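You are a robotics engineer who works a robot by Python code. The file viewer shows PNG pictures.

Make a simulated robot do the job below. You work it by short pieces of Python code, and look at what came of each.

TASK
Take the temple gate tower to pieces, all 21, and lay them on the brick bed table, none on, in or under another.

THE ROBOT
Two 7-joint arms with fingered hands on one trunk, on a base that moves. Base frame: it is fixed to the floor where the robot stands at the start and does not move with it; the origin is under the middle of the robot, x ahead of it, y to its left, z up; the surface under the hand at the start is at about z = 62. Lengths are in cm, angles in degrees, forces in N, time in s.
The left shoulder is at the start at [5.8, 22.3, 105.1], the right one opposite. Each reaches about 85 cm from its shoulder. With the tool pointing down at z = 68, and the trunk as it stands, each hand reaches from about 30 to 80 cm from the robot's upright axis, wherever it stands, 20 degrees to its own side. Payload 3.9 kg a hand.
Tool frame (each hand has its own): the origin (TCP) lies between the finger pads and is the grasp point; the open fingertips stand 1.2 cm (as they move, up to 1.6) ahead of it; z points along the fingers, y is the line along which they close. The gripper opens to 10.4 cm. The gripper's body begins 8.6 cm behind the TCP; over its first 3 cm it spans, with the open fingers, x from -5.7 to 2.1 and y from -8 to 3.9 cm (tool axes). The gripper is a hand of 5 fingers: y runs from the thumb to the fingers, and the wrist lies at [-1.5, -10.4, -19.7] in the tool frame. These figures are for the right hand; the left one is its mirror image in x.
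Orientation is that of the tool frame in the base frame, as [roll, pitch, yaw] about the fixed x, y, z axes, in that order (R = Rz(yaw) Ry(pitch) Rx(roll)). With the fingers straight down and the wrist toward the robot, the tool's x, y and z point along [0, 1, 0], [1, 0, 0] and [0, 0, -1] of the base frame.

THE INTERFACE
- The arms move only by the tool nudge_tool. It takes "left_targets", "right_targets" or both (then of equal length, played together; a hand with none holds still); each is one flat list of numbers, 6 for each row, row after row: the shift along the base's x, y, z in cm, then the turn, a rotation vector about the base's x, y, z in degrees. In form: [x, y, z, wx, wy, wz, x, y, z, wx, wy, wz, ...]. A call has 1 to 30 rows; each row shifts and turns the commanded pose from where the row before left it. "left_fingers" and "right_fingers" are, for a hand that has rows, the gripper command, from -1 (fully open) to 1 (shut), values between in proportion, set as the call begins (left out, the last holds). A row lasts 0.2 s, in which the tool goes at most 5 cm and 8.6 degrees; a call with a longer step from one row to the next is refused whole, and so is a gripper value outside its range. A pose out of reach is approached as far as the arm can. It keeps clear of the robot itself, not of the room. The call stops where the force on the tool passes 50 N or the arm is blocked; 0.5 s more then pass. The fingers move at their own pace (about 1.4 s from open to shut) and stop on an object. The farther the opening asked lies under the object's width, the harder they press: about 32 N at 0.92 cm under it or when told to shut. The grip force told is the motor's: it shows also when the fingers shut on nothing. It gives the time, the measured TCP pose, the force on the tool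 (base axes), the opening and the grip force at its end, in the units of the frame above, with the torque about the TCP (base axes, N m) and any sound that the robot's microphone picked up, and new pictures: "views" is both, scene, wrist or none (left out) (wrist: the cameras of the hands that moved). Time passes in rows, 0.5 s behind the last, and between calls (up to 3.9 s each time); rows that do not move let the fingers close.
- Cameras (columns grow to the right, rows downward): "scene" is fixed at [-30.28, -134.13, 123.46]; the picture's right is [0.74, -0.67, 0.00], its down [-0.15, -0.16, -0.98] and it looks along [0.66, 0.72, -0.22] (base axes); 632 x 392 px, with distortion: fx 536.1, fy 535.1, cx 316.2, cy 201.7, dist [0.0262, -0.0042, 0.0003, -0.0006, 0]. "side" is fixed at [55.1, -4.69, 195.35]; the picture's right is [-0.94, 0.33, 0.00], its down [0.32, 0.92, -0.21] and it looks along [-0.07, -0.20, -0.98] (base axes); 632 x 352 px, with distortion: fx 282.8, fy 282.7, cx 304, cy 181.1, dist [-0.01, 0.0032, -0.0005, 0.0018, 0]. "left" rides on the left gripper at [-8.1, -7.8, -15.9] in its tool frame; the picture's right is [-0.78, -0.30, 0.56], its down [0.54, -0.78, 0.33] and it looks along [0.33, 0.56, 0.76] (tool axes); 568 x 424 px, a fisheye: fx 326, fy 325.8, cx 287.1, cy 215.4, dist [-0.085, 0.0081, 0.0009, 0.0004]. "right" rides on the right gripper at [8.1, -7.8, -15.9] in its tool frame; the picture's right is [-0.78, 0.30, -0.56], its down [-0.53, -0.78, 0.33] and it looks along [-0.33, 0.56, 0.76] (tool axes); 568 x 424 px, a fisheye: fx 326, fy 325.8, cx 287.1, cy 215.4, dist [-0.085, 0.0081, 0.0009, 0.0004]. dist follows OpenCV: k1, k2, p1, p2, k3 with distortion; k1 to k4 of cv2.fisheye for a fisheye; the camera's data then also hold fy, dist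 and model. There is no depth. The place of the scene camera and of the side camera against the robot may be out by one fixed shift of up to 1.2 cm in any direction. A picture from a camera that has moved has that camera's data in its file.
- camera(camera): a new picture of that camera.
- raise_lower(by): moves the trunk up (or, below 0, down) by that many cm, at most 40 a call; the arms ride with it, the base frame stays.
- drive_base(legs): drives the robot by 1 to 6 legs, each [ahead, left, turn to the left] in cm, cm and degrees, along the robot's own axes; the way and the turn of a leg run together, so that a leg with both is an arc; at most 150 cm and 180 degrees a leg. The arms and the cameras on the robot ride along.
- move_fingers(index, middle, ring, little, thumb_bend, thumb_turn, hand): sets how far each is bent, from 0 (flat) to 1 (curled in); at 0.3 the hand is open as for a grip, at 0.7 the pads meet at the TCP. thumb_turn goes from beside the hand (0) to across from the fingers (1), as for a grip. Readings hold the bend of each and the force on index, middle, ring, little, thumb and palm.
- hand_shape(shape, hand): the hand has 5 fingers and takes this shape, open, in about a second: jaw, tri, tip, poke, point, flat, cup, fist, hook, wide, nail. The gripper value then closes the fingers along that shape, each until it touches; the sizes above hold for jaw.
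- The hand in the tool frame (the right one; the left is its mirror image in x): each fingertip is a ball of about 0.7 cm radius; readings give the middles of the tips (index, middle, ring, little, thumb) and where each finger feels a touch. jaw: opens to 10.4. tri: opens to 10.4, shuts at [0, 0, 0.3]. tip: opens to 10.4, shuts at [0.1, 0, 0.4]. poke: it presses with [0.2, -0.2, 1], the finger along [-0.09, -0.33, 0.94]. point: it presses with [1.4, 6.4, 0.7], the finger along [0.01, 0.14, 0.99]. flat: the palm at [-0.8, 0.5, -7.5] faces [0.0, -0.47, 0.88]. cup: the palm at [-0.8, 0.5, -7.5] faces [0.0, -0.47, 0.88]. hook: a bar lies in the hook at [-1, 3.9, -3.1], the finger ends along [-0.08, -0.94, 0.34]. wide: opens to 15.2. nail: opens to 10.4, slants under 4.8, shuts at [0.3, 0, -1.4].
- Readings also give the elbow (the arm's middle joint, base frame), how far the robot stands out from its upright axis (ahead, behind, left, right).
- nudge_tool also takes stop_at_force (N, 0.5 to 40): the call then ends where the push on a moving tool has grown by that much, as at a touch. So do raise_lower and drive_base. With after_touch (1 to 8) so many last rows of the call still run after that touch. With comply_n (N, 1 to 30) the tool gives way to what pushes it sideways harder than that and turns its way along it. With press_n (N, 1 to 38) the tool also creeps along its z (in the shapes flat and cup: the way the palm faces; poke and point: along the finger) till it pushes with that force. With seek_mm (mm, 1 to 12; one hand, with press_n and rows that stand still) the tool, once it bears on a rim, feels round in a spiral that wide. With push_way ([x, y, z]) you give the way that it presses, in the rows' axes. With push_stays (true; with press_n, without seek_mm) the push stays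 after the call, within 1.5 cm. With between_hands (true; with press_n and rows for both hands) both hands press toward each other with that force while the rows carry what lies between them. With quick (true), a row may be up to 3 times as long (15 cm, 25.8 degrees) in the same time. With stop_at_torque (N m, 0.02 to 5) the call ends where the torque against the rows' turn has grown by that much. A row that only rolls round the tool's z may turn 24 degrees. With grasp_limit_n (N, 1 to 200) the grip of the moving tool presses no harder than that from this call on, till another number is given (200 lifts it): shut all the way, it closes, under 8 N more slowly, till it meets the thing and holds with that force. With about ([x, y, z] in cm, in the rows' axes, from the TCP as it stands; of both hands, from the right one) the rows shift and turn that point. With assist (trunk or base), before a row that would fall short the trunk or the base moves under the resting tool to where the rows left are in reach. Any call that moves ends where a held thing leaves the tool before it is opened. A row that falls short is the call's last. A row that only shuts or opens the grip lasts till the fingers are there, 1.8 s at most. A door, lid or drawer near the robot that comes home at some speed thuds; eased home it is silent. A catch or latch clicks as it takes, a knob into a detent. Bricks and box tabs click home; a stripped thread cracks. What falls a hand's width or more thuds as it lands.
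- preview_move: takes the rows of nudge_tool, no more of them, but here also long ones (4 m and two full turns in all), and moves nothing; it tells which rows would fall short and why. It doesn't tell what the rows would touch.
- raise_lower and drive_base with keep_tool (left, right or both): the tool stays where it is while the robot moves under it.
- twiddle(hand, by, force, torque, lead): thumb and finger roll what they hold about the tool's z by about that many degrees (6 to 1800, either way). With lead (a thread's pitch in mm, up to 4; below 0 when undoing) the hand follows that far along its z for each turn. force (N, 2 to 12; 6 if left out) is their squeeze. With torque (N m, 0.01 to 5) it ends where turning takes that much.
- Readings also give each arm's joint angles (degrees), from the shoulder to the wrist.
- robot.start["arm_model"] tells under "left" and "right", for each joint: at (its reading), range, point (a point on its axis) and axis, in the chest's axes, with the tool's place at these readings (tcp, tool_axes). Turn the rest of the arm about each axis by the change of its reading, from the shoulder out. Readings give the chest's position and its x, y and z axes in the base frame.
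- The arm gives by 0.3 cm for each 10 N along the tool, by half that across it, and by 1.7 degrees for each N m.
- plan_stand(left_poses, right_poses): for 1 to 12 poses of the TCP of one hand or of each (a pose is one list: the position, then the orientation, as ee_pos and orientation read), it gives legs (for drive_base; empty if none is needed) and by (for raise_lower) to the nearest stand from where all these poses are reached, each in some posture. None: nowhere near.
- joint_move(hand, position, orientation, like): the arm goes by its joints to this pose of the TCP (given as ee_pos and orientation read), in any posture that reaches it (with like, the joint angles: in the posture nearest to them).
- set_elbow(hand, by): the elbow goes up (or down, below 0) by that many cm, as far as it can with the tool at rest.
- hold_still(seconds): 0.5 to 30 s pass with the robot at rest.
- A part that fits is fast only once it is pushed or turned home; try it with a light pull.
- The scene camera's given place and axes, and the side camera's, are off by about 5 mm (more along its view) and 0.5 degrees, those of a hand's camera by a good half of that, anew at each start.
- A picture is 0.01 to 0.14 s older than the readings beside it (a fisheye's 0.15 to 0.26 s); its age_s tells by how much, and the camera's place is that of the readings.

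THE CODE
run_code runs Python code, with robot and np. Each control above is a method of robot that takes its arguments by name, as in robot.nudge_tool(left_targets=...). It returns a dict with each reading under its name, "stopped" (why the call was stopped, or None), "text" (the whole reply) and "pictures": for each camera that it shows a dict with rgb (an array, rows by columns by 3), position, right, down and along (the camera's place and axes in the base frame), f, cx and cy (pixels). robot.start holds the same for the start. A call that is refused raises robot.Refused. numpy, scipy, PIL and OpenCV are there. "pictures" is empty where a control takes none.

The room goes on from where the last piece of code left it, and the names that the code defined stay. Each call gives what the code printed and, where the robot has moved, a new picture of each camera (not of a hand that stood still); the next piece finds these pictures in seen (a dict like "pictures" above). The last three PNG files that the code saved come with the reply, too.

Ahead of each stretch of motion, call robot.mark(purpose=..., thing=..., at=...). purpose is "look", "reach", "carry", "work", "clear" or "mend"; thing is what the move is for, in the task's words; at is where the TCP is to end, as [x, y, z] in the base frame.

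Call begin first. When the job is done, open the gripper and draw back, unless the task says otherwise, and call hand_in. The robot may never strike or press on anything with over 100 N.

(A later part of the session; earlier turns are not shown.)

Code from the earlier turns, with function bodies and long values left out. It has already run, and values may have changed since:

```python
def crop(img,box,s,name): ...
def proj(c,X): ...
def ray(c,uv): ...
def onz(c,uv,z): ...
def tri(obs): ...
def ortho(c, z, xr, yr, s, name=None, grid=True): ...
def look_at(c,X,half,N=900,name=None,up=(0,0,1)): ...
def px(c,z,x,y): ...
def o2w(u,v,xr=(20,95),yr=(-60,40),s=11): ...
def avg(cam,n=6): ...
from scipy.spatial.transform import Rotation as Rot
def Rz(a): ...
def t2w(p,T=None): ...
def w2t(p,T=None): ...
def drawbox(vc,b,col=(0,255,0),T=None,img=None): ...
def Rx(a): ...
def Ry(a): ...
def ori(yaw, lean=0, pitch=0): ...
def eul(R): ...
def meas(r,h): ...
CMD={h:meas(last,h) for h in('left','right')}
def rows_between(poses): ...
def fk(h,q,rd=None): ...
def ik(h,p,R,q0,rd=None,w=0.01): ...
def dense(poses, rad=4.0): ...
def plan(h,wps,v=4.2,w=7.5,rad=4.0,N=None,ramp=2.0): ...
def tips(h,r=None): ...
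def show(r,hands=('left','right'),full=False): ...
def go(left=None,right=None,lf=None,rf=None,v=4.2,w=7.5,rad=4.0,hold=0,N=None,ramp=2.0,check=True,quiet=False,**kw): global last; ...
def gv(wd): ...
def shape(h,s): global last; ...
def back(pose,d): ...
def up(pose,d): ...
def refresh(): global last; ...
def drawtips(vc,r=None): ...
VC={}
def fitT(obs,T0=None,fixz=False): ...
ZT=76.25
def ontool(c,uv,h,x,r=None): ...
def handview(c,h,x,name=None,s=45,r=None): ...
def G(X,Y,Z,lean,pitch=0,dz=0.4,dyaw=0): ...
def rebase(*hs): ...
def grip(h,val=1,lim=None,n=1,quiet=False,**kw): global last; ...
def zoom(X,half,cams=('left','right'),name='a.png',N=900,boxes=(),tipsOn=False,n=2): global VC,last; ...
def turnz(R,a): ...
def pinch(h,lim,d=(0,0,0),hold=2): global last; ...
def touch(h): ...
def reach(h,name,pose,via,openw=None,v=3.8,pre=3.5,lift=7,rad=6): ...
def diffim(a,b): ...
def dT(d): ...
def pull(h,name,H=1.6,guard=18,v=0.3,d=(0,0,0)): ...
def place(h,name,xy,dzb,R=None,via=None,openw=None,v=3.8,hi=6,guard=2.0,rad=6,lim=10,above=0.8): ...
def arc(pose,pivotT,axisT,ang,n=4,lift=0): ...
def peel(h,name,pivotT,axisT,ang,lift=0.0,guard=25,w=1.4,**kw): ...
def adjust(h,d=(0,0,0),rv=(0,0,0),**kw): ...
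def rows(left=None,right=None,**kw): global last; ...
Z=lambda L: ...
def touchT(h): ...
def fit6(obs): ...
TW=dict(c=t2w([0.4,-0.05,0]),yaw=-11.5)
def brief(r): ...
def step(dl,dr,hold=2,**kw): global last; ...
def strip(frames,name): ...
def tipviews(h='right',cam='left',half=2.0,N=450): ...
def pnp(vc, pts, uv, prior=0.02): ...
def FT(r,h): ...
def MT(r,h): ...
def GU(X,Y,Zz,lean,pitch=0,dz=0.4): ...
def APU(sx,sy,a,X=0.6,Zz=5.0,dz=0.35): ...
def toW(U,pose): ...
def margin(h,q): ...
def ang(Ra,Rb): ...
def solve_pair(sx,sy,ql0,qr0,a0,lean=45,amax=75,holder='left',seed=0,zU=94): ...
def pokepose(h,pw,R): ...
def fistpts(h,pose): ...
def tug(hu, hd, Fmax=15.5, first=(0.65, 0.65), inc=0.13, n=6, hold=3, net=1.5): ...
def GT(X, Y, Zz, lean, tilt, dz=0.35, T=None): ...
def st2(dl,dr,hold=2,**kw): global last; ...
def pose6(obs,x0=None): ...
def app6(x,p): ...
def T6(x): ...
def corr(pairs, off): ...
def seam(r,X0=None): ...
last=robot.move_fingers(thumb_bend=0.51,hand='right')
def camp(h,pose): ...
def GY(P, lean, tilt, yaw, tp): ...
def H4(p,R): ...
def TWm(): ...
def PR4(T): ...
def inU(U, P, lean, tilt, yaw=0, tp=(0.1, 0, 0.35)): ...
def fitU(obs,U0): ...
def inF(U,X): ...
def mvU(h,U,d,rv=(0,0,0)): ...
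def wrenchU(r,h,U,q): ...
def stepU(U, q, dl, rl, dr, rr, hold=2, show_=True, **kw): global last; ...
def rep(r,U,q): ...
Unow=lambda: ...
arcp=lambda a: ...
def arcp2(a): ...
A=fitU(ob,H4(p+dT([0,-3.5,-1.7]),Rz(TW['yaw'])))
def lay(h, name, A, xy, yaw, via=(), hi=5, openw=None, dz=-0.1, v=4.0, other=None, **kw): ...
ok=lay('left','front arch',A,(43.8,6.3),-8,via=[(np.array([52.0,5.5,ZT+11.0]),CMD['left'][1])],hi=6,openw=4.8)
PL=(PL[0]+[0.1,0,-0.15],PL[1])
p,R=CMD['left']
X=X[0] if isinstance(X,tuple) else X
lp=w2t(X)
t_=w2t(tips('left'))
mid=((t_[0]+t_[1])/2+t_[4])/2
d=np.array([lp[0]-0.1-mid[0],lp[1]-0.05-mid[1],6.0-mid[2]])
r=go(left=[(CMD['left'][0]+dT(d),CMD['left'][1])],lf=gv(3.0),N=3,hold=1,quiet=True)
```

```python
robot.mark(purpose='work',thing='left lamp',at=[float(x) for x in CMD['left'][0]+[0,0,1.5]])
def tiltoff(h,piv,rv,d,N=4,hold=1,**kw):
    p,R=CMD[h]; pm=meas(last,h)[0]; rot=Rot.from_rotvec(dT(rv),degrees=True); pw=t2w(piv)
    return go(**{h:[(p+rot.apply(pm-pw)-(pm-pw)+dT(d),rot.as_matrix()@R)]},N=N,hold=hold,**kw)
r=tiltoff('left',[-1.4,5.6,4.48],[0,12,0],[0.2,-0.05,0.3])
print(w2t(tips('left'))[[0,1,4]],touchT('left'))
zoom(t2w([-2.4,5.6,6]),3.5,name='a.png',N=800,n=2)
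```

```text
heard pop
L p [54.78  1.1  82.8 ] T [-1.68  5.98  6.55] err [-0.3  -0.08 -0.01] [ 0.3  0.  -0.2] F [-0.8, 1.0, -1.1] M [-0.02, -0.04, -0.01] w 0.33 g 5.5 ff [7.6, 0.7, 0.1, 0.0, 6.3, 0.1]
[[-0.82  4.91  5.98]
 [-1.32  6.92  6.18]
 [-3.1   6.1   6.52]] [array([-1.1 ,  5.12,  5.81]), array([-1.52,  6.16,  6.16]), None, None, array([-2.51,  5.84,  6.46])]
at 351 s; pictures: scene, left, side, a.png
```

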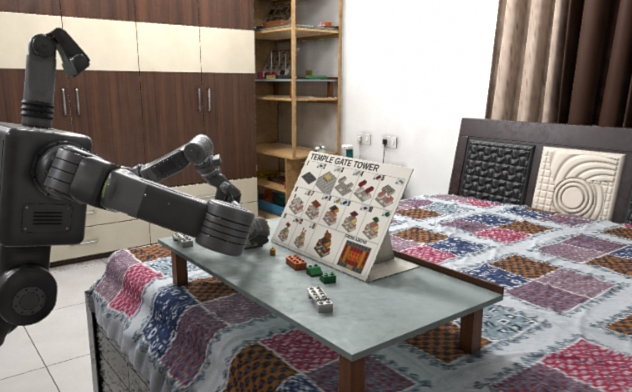

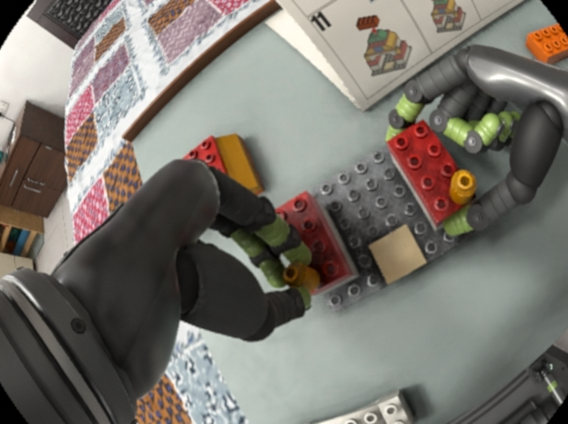

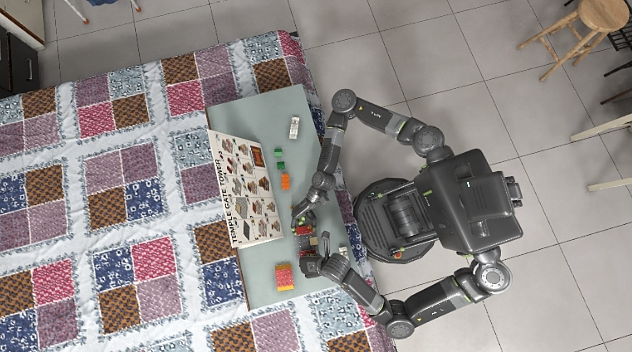

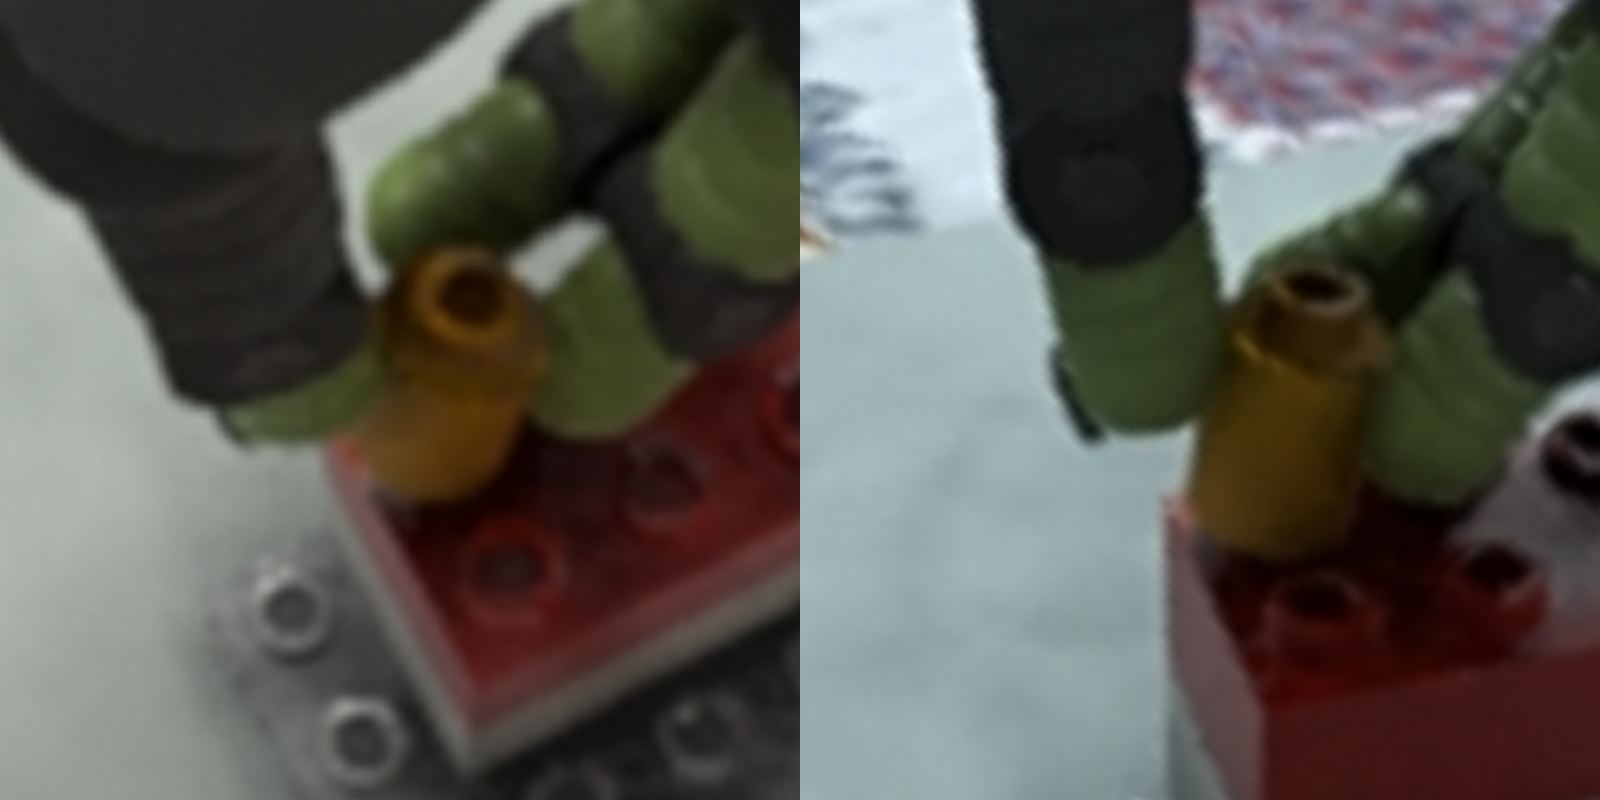

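```python
p,R=CMD['left']
robot.mark(purpose='carry',thing='left lamp',at=[71.5,-4.5,ZT+1.8])
Rlev=Rot.from_rotvec(dT([0,-12,0]),degrees=True).as_matrix()@R
r=go(left=[(p+[0.1,0,1.3],R),(p+[1.5,0,3.2],Rlev)],rad=0.8,v=1.5,hold=1,lf=1.0,grasp_limit_n=6)
print(w2t(tips('left'))[[0,1,4]],touchT('left'))
zoom(meas(last,'left')[0]+[0,0,-0.5],3.0,name='a.png',N=800,n=3)
```

```text
L p [56.48  1.17 86.07] T [-0.02  6.34  9.82] err [-0.1  -0.01  0.06] [-0.1 -0.2 -0.3] F [0.8, -0.4, 0.5] M [0.01, 0.04, 0.01] w 0.37 g 4.7 ff [5.2, 0.6, 0.1, 0.0, 5.1, 0.0]
[[ 1.04  5.43  9.42]
 [ 0.37  7.11  9.47]
 [-1.43  6.34  9.55]] [array([0.61, 5.6 , 9.32]), array([0.16, 6.54, 9.48]), None, None, array([-0.88,  6.12,  9.43])]
at 352 s; pictures: scene, left, side, a.png
```

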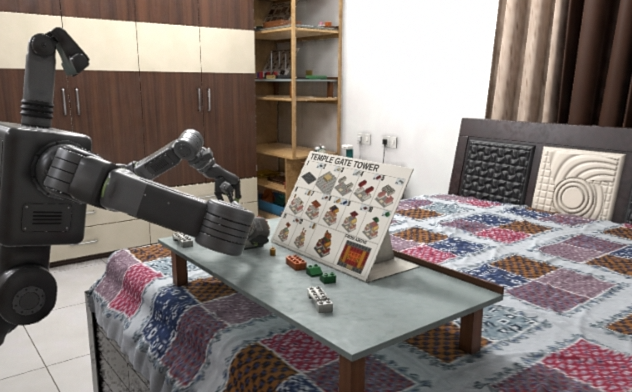

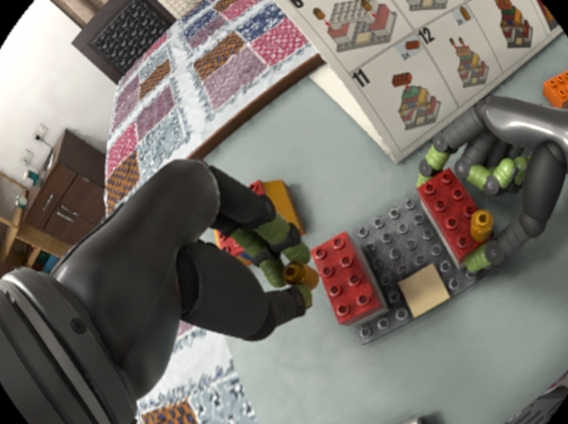

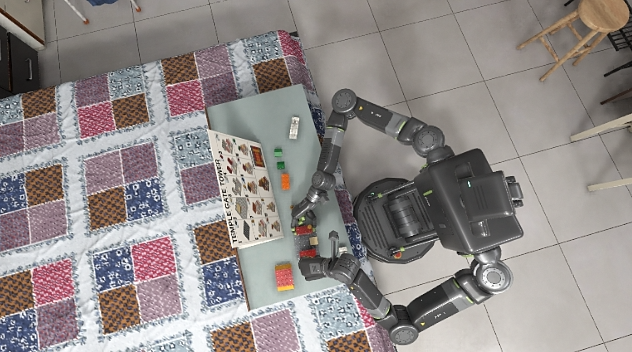

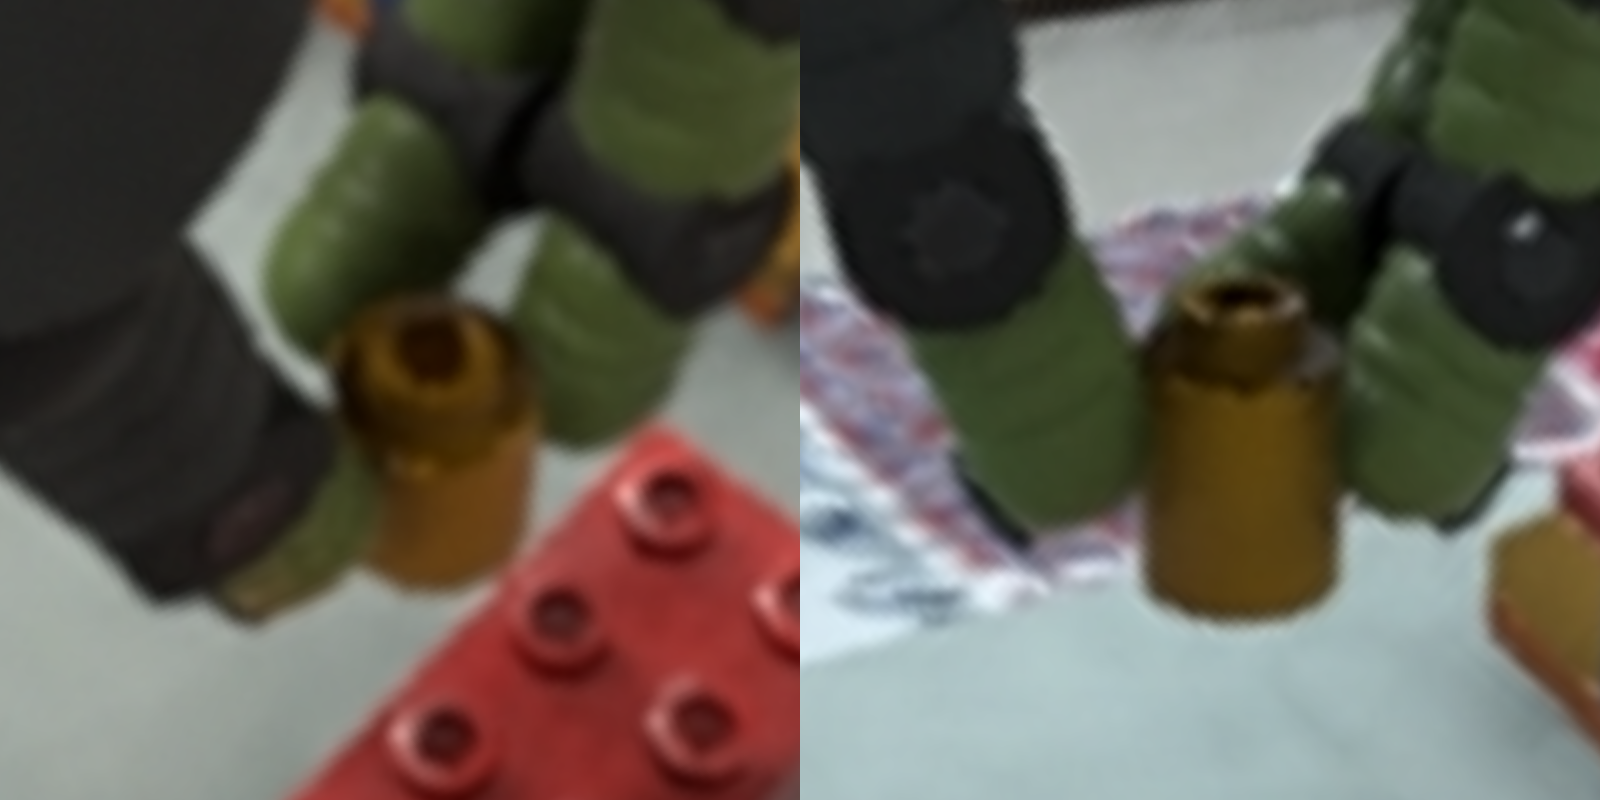

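```python
r=place('left','left lamp',(71.0,-4.2),1.8,via=[],openw=3.4,hi=5,guard=1.5,lim=6,above=0.6)
show(last,('left',),True)
PL=GT(-2.15,-5.55,6.1,24,0)
print(np.linalg.norm(camp('left',PL)-camp('right',CMD['right'])),w2t(camp('left',PL)),w2t(camp('right',CMD['right'])))
for ln in(24,30,35,40):
    P_=GT(-2.15,-5.55,6.1,ln,0); print(ln,np.linalg.norm(camp('left',P_)-camp('right',CMD['right'])).round(1))
zoom(meas(last,'left')[0]+[0,0,-0.5],3.5,name='a.png',N=700,n=2,cams=('left',))
```

```text
L p [70.91 -4.53 78.67] T [15.17  3.21  2.42] err [-0.09 -0.33  0.02] [-0.  -0.1 -0.4] F [-0.8, 0.9, 0.4] M [-0.01, -0.04, -0.01] w 0.47 g 3.8 ff [5.3, 0.7, 0.0, 0.0, 4.8, 0.0]
STOPPED: stopped in row 6 (left hand): the force on the tool changed by as much as was asked; the commanded pose now lies on the row's line, as far along as the tool got
L p [70.84 -4.46 78.08] T [15.09  3.26  1.83] err [0. 0. 0.] [0. 0. 0.] F [0.6, 0.8, 0.4] M [0.0, 0.02, 0.01] w 0.58 g 5.0 ff [5.0, 0.4, 0.0, 0.0, 5.4, 0.1]
touch at 0.030000000000001137 above the expected
L p [70.88 -4.49 78.06] T [15.14  3.24  1.81] err [ 0.04 -0.03 -0.02] [0. 0. 0.] F [0.3, -0.1, 0.4] M [-0.03, -0.03, 0.04] w 3.46 g 0.1 ff [0.0, 0.1, 0.1, 0.0, 0.1, 0.1]
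   tipsT [[17.52, 2.4, 1.53], [17.58, 4.03, 1.32], [14.51, 6.21, 7.34], [14.19, 7.33, 7.8], [12.62, 3.24, 1.48]] q [82.5, -1.3, -65.8, 45.6, 43.3, -60.9, 37.5]
8.620077048969478 [-9.95 -6.34 24.24] [ -7.65 -12.56  18.74]
24 8.6
30 10.1
35 11.3
40 12.5
at 358 s; pictures: scene, left, side, a.png
```

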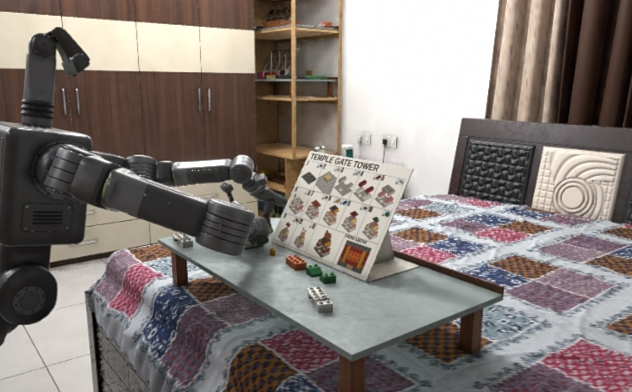

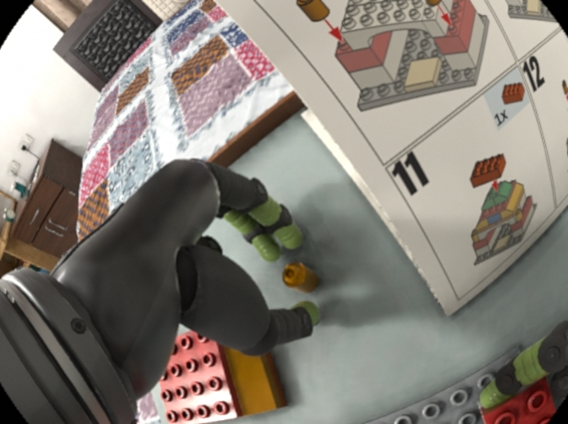

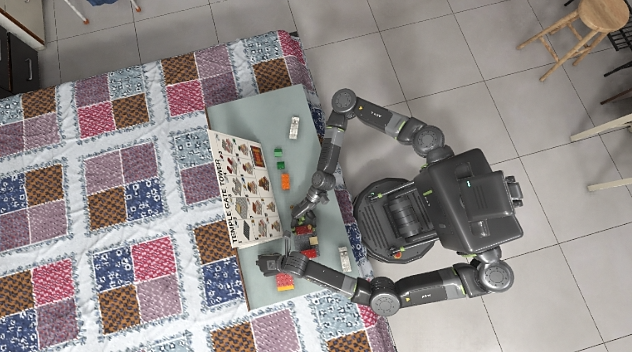

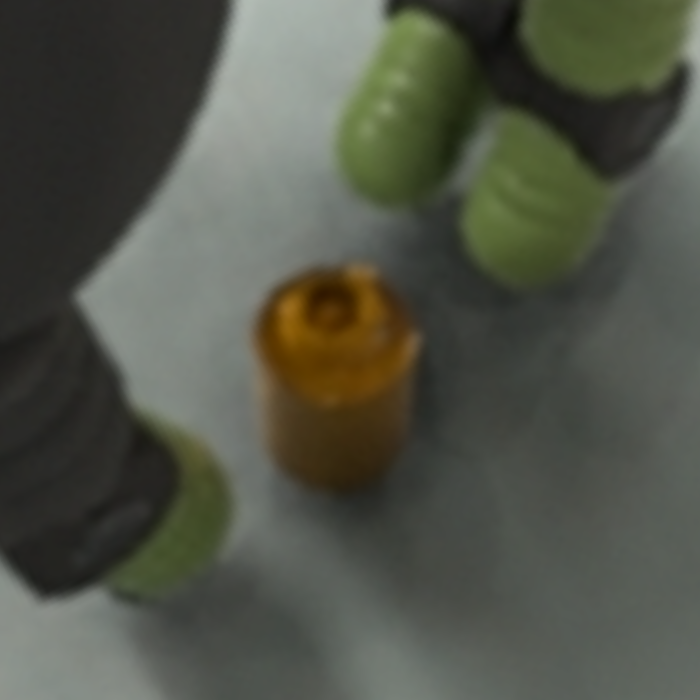

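```python
p,R=CMD['left']
PL=G(0.2,3.95,3.95,15,0); PL=(PL[0]+[0.1,0.15,-0.15],PL[1])
robot.mark(purpose='reach',thing='left pillar',at=[float(x) for x in PL[0]])
r=go(left=[(p+[0,0,7],R),up(PL,6.5)],rad=3,v=3.8,ramp=2.5,quiet=True)
shape('left','tip')
r=go(left=[up(PL,2.0)],lf=gv(8.2),v=3,hold=1)
show(last,full=True)
zoom(t2w([0,3.5,3.5]),6,name='a.png',N=900,n=2,tipsOn=True,boxes=['rL','wL'])
```

```text
left tip [[-0.02, 5.76, 0.26], [0.85, -0.47, -4.35], [2.55, -0.65, -5.5], [3.64, -0.8, -6.19], [-0.01, -5.92, 0.2]] [0.31, 0.91, 0.95, 0.96, 0.34, 0.97] 9.23
L p [56.44 -0.87 82.4 ] T [0.29 4.33 6.15] err [ 0.03  0.1  -0.04] [ 0.3 -0.1  0.3] F [0.4, -0.2, 0.2] M [-0.01, 0.05, 0.0] w 8.21 g 0.0 ff [0.0, 0.1, 0.0, 0.0, 0.1, 0.0]
L p [56.44 -0.87 82.4 ] T [0.29 4.33 6.15] err [ 0.03  0.1  -0.04] [ 0.3 -0.1  0.3] F [0.4, -0.2, 0.2] M [-0.01, 0.05, 0.0] w 8.21 g 0.0 ff [0.0, 0.1, 0.0, 0.0, 0.1, 0.0]
   tipsT [[5.1, 4.26, 5.78], [-0.13, 6.39, 10.41], [-0.38, 8.18, 10.82], [-0.54, 9.41, 11.21], [-4.55, 4.22, 5.88]] q [72.4, 21.8, -61.3, 98.9, 42.7, -78.0, 60.0]
R p [54.74 -9.82 79.61] T [ 0.15 -4.78  3.36] err [0.04 0.23 0.79] [ 0.4 -1.4  1.2] F [0.1, 0.0, 2.7] M [0.0, 0.04, 0.0] w 5.07 g 27.7 ff [27.8, 0.0, 0.0, 0.0, 27.9, 0.1]
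   tipsT [[3.88, -4.32, 3.24], [-0.18, -10.08, 6.17], [-0.14, -11.55, 5.38], [-0.36, -12.66, 4.78], [-3.37, -4.65, 3.2]] q [73.3, 55.9, -85.1, 111.8, -153.5, 25.8, -65.9]
at 363 s; pictures: scene, left, side, a.png
```

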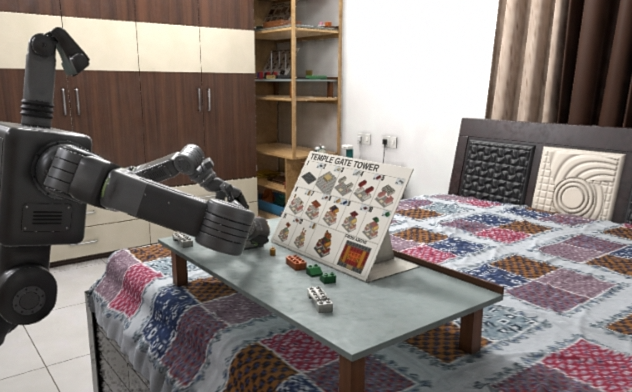

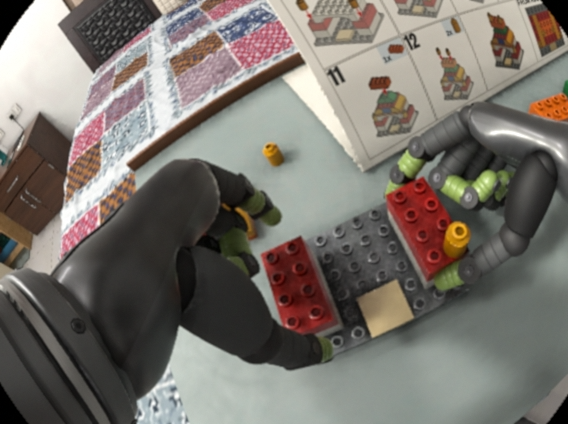

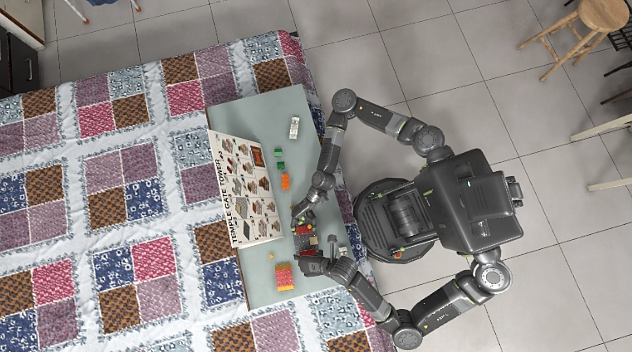

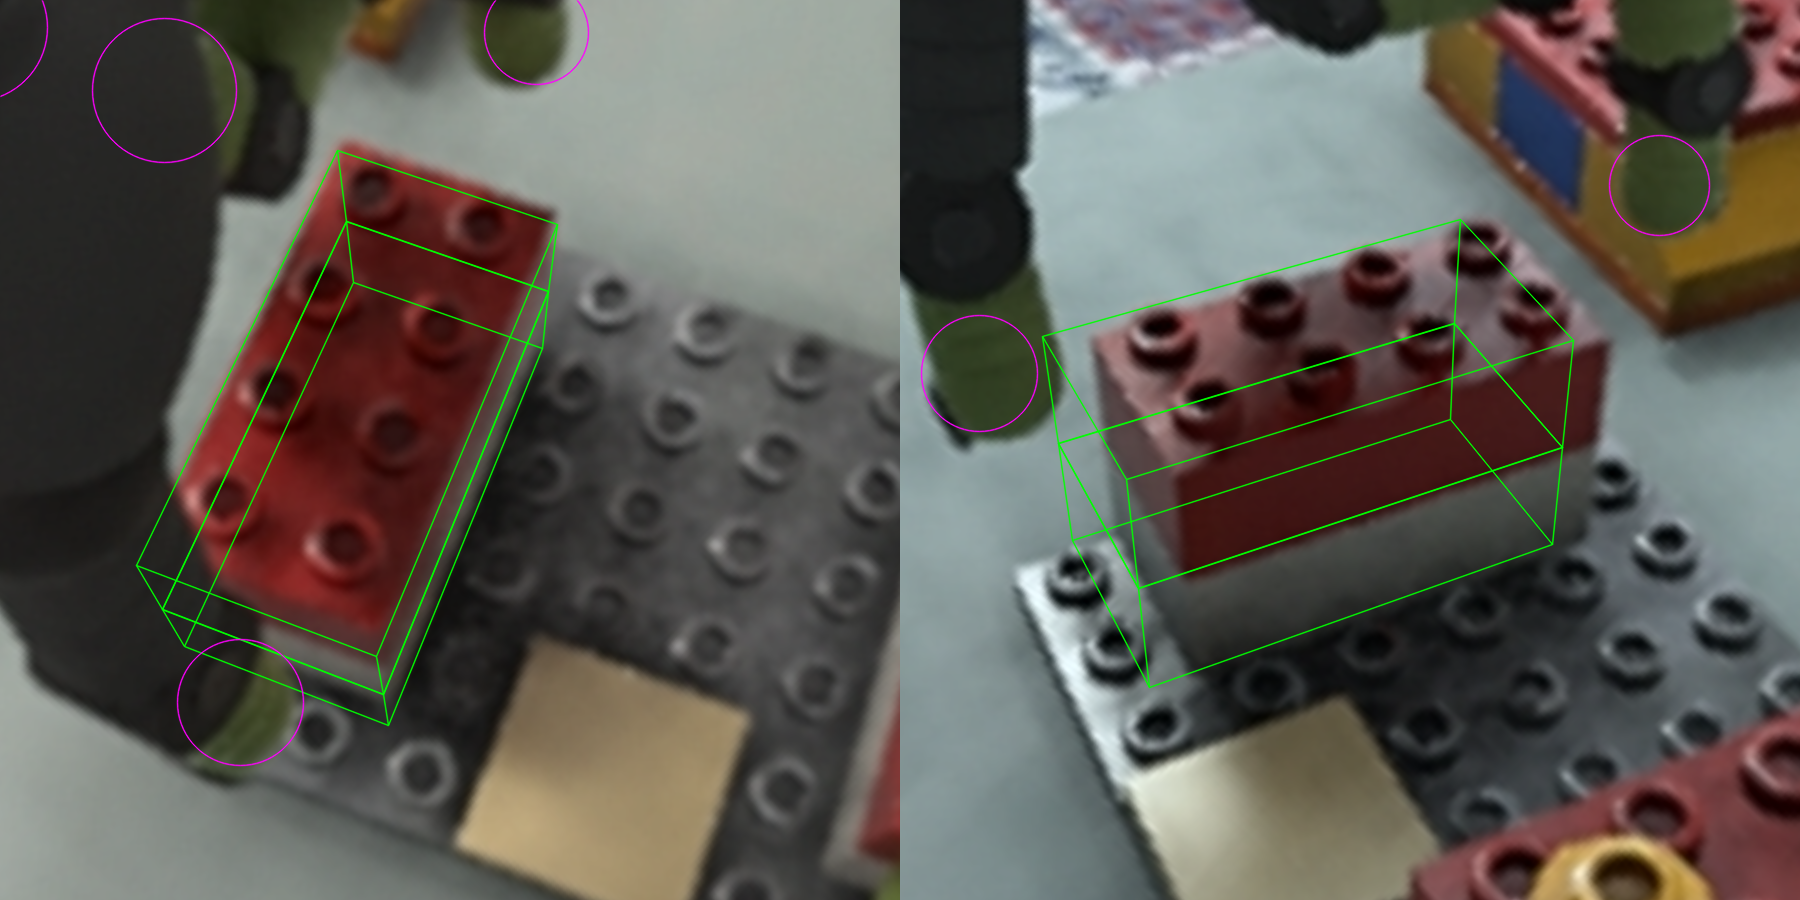

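```python
TW['c']=TW['c']+dT([0.35,0,0])
r=adjust('left',(0.1,-0.45,-1.95),N=3,hold=1,quiet=True); print(w2t(tips('left'))[[0,4]])
robot.mark(purpose='work',thing='left pillar',at=[float(x) for x in CMD['left'][0]+dT([0,1,0.5])])
r=st2((0,0,0),(0,0,-0.25),hold=5,left_fingers=1.0,right_fingers=1.0,grasp_limit_n=200); print(touchT('left'))
T_=TWm(); q=[0,6.4,0.64]
r=stepU(T_,q,(0,0.55,0.1),(0,0,0),(0,-0.3,0),(0,0,0),hold=1); W=rep(r,T_,q); Mm=0
for k in range(5):
    r=stepU(T_,q,(0,0.1,0.03),(-3,0,0),(0,-0.05,0),(0,0,0),hold=1); W=rep(r,T_,q)
    Mm=max(Mm,-W[1][0])
    if r['stopped'] or -W[1][0]<Mm-12: break
zoom(t2w([0,3.5,3.5]),6,name='a.png',N=900,n=2)
```

```text
[[ 4.93  3.89  3.71]
 [-4.72  3.85  3.83]]
t 365.3   | L F [ 0.8 -0.  -0.1] M [ 1. 14. 45.] ff [27.2, 0.0, 0.0, 0.1, 22.6] | R F [-0.2  0.3  6.1] M [-1. -7. -1.] ff 28.9 32.3
      Li [3.5  3.44 3.67] Lm [-0.4   6.02  8.62] Lt [-3.77  3.7   3.59] Ri [ 3.39 -4.49  3.1 ] Rt [-3.76 -4.68  3.11]
[array([3.19, 3.62, 3.79]), None, None, None, array([-3.33,  3.76,  3.7 ])]
t 366.2   | L [-0.8  6.5  1.4] [-23.   4.   8.] [29.9, 0.1, 0.0, 0.1, 29.1] | R [ 1.2 -5.4 -5.8] [73.  4.  1.] 30.2 30.7 w 4.9
     Ltips [[3.4, 3.78, 3.71], [-3.83, 3.86, 3.7]] Rtips [[3.15, -4.3, 3.05], [-3.99, -4.53, 3.08]]
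t 367.0 pop  | L [0.3 7.8 3.2] [-37.   7.   8.] [29.6, 0.0, 0.1, 0.0, 29.2] | R [ 0.9 -6.7 -5. ] [69.  3. -1.] 30.2 30.8 w 4.9
     Ltips [[3.28, 3.93, 4.06], [-3.96, 4.03, 4.03]] Rtips [[3.25, -4.25, 3.21], [-3.89, -4.5, 3.24]]
t 367.8   | L [0.1 4.7 0.7] [-10.  15.   7.] [28.9, 0.1, 0.0, 0.0, 29.4] | R [ 0.3 -7.1 -5.5] [78. -4. -5.] 30.1 29.9 w 4.96
     Ltips [[3.16, 4.55, 4.26], [-3.91, 4.58, 4.15]] Rtips [[3.35, -4.41, 3.18], [-3.89, -4.62, 3.12]]
at 368 s; pictures: scene, left, side, a.png
```

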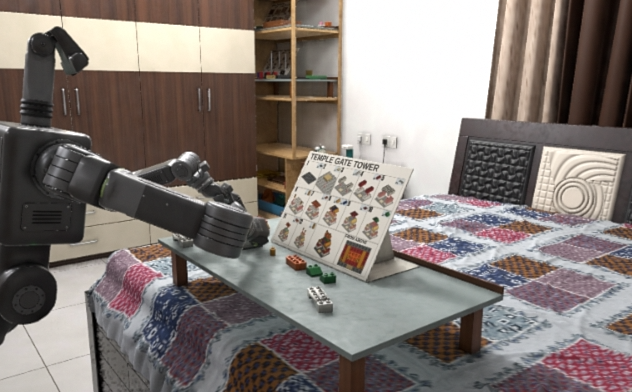

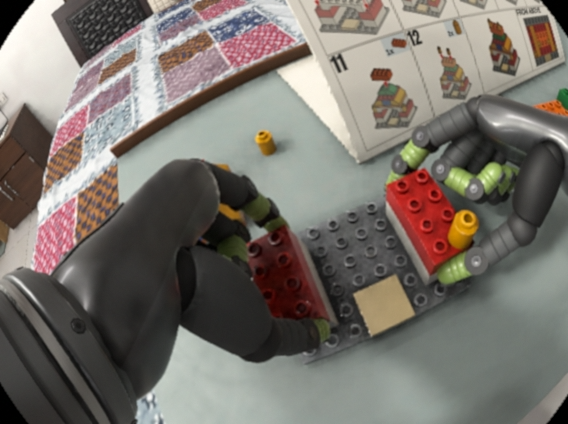

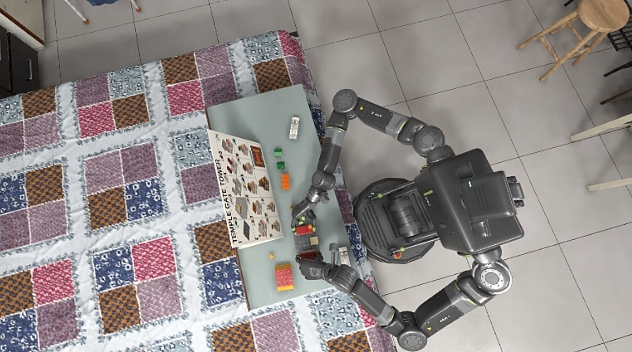

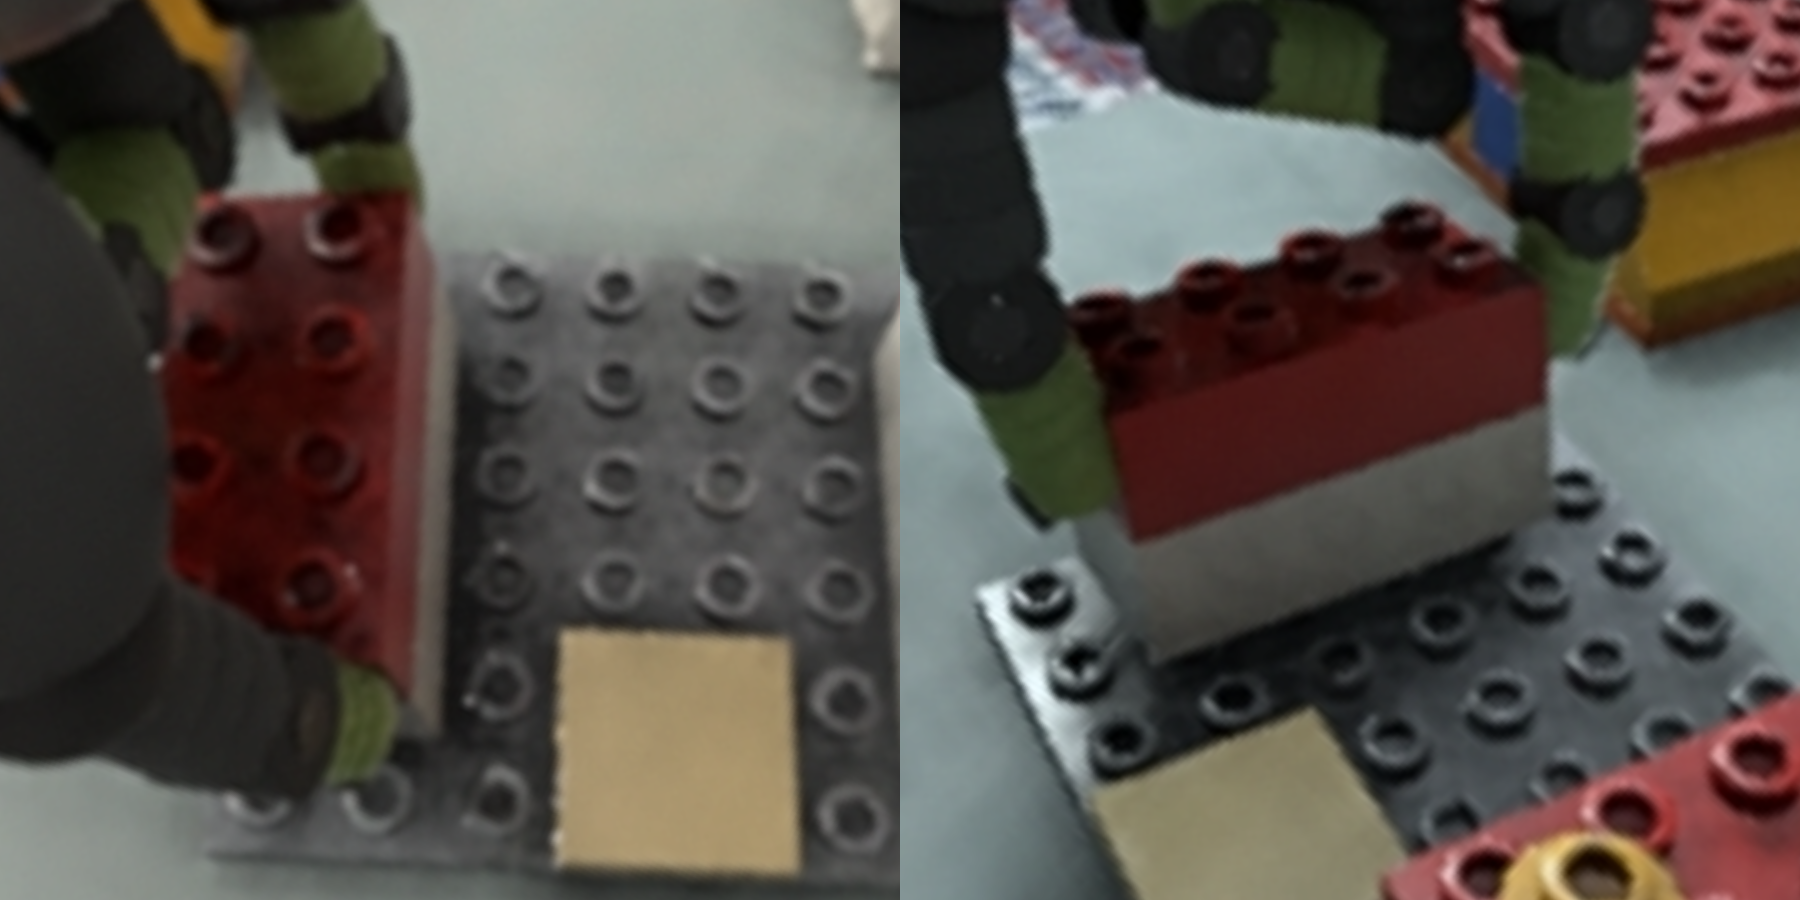

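```python
L_,R_=VC['left'],VC['right']
ob=[(R_,[-3.2,-1.6,3.84],(210,413)),(R_,[3.2,-1.6,3.84],(643,283)),(R_,[-3.2,-1.6,1.92],(235,545)),(R_,[3.2,-1.6,1.92],(648,403)),(R_,[-3.2,-1.6,0],(258,668)),(R_,[3.2,-1.6,0],(650,518)),(R_,[2.4,0.8,4.27],(512,215)),(R_,[2.4,-0.8,4.27],(563,250)),
(L_,[2.4,-0.8,4.27],(338,226)),(L_,[0.8,-0.8,4.27],(331,336)),(L_,[-0.8,-0.8,4.27],(323,458)),(L_,[-2.4,-0.8,4.27],(314,587)),(L_,[2.4,0.8,4.27],(226,234)),(L_,[-3.2,-1.6,0],(441,735))]
Pp=fitU(ob,TWm()@T6(np.array([0,4.9,1.0,-12,0,0]))); print(inF(Pp,tips('left'))[[0,4]].round(2))
P_in_L=np.linalg.inv(H4(*meas(last,'left')))@Pp
Rr_=Rot.from_rotvec([-36,0,0],degrees=True).as_matrix()
Pt=TWm()@H4(np.array([-0.5,-0.5,11.0])-Rr_@[0,-1.0,0.6],Rr_)
PLt=PR4(Pt@np.linalg.inv(P_in_L)); PRt=inU(Pt,[0,-0.95,0.6],-88,0)
PRpre=(PRt[0]-2.6*PRt[1][:,2]+[0,-0.3,-0.3],PRt[1])
robot.mark(purpose='carry',thing='left pillar',at=[float(x) for x in PLt[0]])
r=st2((0,-0.3,0.15),(0,0.35,0.3),hold=0)
pl,Rl=CMD['left']; pr,Rr=CMD['right']
r=st2((0,0,1.2),(0,0,0.2),hold=1,right_fingers=gv(8.4))
pl,Rl=CMD['left']; pr,Rr=CMD['right']
r=go(left=[(pl+[0,0,4.0],Rl),PLt],right=[(pr+dT([0,-3.5,3.5]),Rr),(pr+dT([0,-2.0,8.0]),Rr),PRpre],rad=2,v=3.0,hold=1)
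show(last,full=True)
Pn=H4(*meas(last,'left'))@P_in_L
zoom((Pn@[0,0,1.9,1])[:3],5.5,name='a.png',N=900,n=2,tipsOn=True)
```

```text
d [ 0.11  0.14 -0.37  0.37 -0.54  0.09] rms 5.0
[[ 3.08 -1.14  3.46]
 [-3.99 -1.07  3.42]]
t 368.4   | L F [-0.9 -1.4  0. ] M [ -8. -11. -10.] ff [28.8, 0.0, 0.0, 0.0, 29.2] | R F [-0.9  1.2  2.3] M [ 3. 12.  5.] ff 30.3 30.8
      Li [3.42 4.39 4.37] Lm [-0.36  7.65  9.82] Lt [-3.75  4.38  4.31] Ri [ 3.55 -4.42  3.12] Rt [-3.71 -4.7   2.98]
t 369.3   | L F [-0.1  0.3 -0.8] M [0. 0. 3.] ff [29.1, 0.0, 0.1, 0.0, 29.1] | R F [-0.1 -0.4 -0.5] M [ 1.  0. -1.] ff 0.0 0.0
      Li [3.58 4.49 5.47] Lm [-0.2   7.72 10.94] Lt [-3.57  4.36  5.54] Ri [ 4.04 -4.59  3.38] Rt [-4.28 -4.84  3.16]
L p [55.52 -3.29 89.7 ] T [-0.55  1.78 13.45] err [ 0.25  0.21 -0.02] [0.3 0.2 0.1] F [0.1, 0.4, -0.3] M [0.0, 0.01, -0.03] w 5.0 g 32.3 ff [29.1, 0.0, 0.0, 0.1, 29.1, 0.1]
R p [54.75 -7.83 89.25] T [-0.53 -2.82 13.  ] err [-0.02  0.33  0.59] [ 0.4 -1.5  1.3] F [0.6, -0.3, -0.6] M [0.0, 0.02, -0.02] w 8.2 g 0.0 ff [0.0, 0.0, 0.0, 0.0, 0.0, 0.0]
L p [55.52 -3.29 89.7 ] T [-0.55  1.78 13.45] err [ 0.25  0.21 -0.02] [0.3 0.2 0.1] F [0.1, 0.4, -0.3] M [0.0, 0.01, -0.03] w 5.0 g 32.3 ff [29.1, 0.0, 0.0, 0.1, 29.1, 0.1]
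   tipsT [[2.84, 1.46, 13.18], [-0.82, 6.56, 16.97], [-0.91, 8.2, 16.32], [-1.02, 9.43, 15.87], [-4.25, 1.31, 13.45]] q [65.0, 25.3, -46.8, 101.8, 58.3, -63.5, 62.3]
R p [54.75 -7.83 89.25] T [-0.53 -2.82 13.  ] err [-0.02  0.33  0.59] [ 0.4 -1.5  1.3] F [0.6, -0.3, -0.6] M [0.0, 0.02, -0.02] w 8.2 g 0.0 ff [0.0, 0.0, 0.0, 0.0, 0.0, 0.0]
   tipsT [[4.35, -2.44, 12.86], [-0.81, -7.27, 15.14], [-1.15, -8.72, 14.41], [-1.21, -10.0, 13.91], [-5.52, -2.68, 12.68]] q [85.6, 55.7, -82.8, 117.8, -137.0, 36.3, -71.7]
at 372 s; pictures: scene, right, left, side, a.png
```

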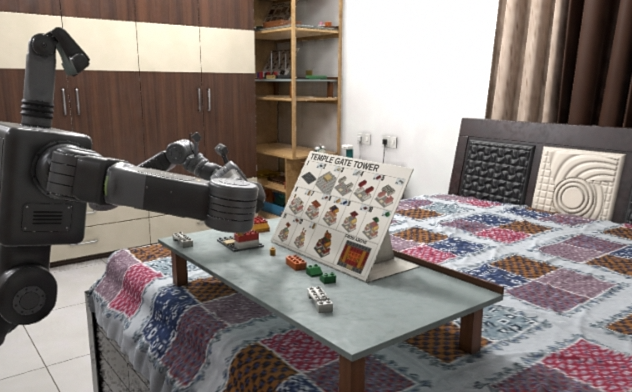

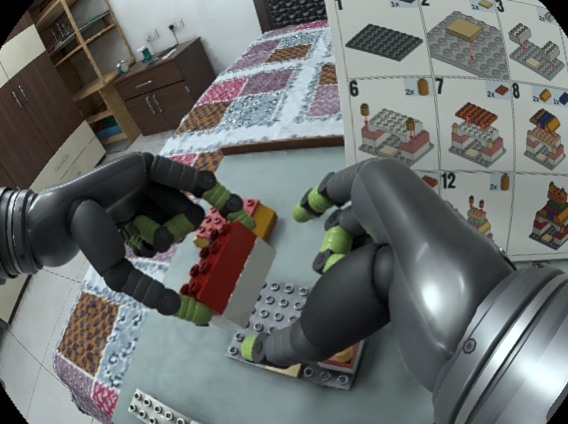

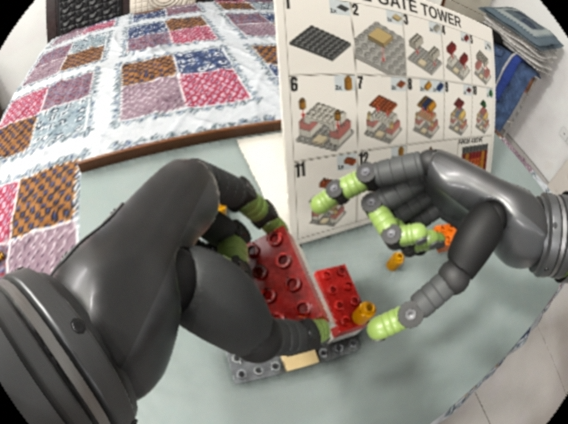

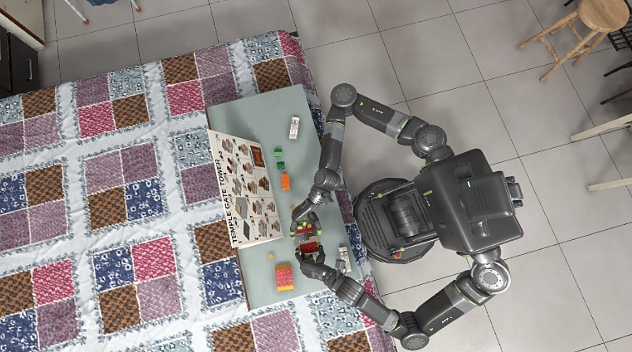

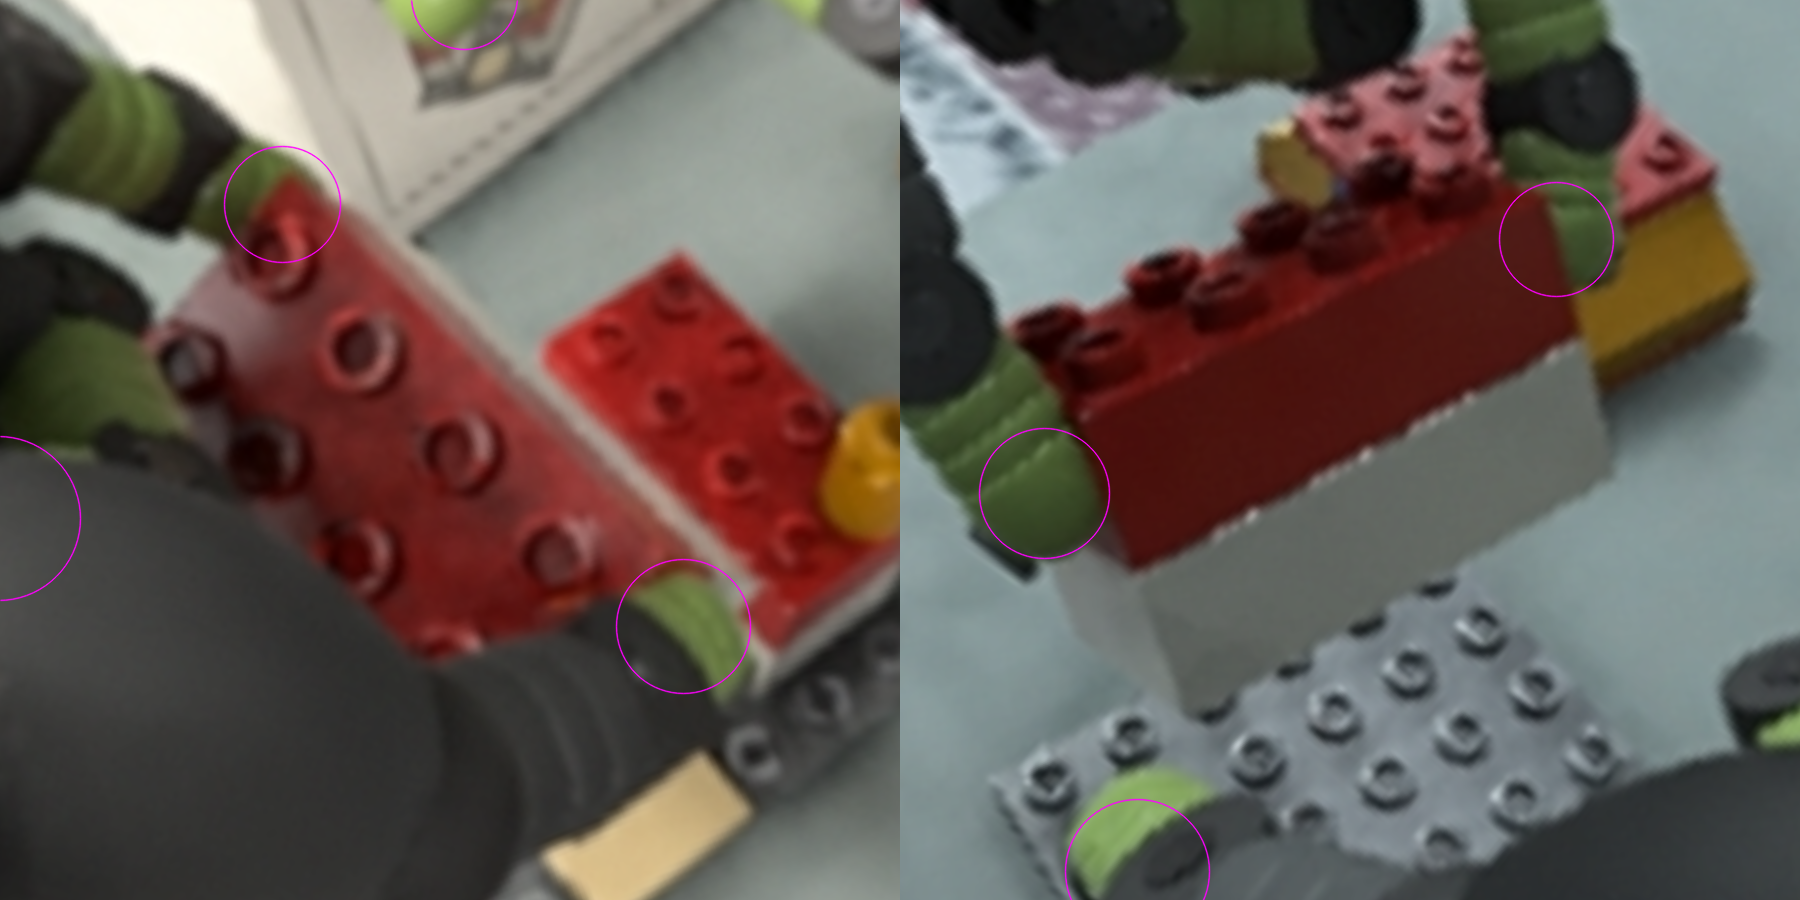

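```python
L_,R_=VC['left'],VC['right']
oR=[(R_,[-3.2,-1.6,3.84],(183,420)),(R_,[3.2,-1.6,3.84],(640,192)),(R_,[-3.2,-1.6,1.92],(235,575)),(R_,[3.2,-1.6,1.92],(680,338)),(R_,[-3.2,-1.6,0],(285,712)),(R_,[3.2,-1.6,0],(714,470)),(R_,[-2.4,-0.8,4.27],(200,342)),(R_,[-2.4,0.8,4.27],(148,318)),(R_,[2.4,0.8,4.27],(480,165))]
oL=[(L_,[2.4,-0.8,4.27],(277,255)),(L_,[0.8,-0.8,4.27],(357,347)),(L_,[-0.8,-0.8,4.27],(452,447)),(L_,[-2.4,-0.8,4.27],(553,552)),(L_,[2.4,0.8,4.27],(183,357)),(L_,[0.8,0.8,4.27],(258,455)),(L_,[-0.8,0.8,4.27],(350,557)),(L_,[3.2,-1.6,3.84],(298,172))]
for b in(oL,oR,oL+oR):
    P1=fitU(b,Pn); print('   L',inF(P1,tips('left'))[[0,4]].round(2).tolist(),'R',inF(P1,tips('right'))[[0,4]].round(2).tolist())
```

```text
d [-0.64  0.44  0.65  8.05  2.26  2.27] rms 1.8
   L [[3.61, -1.1, 3.06], [-3.5, -1.08, 2.91]] R [[5.07, -4.47, 1.03], [-4.77, -4.2, 0.32]]
  d [-0.11  0.99  0.35  6.03  0.2   0.52] rms 2.1
   L [[3.21, -1.6, 3.24], [-3.89, -1.79, 3.36]] R [[4.69, -4.86, 1.04], [-5.17, -4.85, 0.7]]
  d [-0.45  0.38  0.54  6.68  0.85  2.5 ] rms 5.0
   L [[3.49, -1.11, 3.05], [-3.62, -1.05, 3.07]] R [[4.88, -4.44, 0.91], [-4.97, -4.1, 0.43]]
at 372 s; pictures: none, as the robot has not moved
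```

```python
Pp=P1@T6(np.array([-0.05,0,0,0,0,0])); P_in_L=np.linalg.inv(H4(*meas(last,'left')))@Pp
robot.mark(purpose='reach',thing='left white brick',at=[float(x) for x in (Pp@[0,-1,0.6,1])[:3]])
p,R=CMD['right']; Rp_=Pp[:3,:3]
r=go(right=[(p+Rp_@np.array([0.05,3.15,-0.02]),Rot.from_rotvec(Rp_@np.array([0,2.0,1.5]),degrees=True).as_matrix()@R)],N=4,hold=1,rf=gv(7.6),quiet=True)
print('R',inF(Pp,tips('right'))[[0,4]].round(2).tolist())
zoom((Pp@[0,0,1.9,1])[:3],5.5,name='a.png',N=900,n=2,tipsOn=True)
```

```text
R [[4.64, -1.18, 1.05], [-4.35, -1.08, 0.83]]
at 373 s; pictures: scene, right, side, a.png
```

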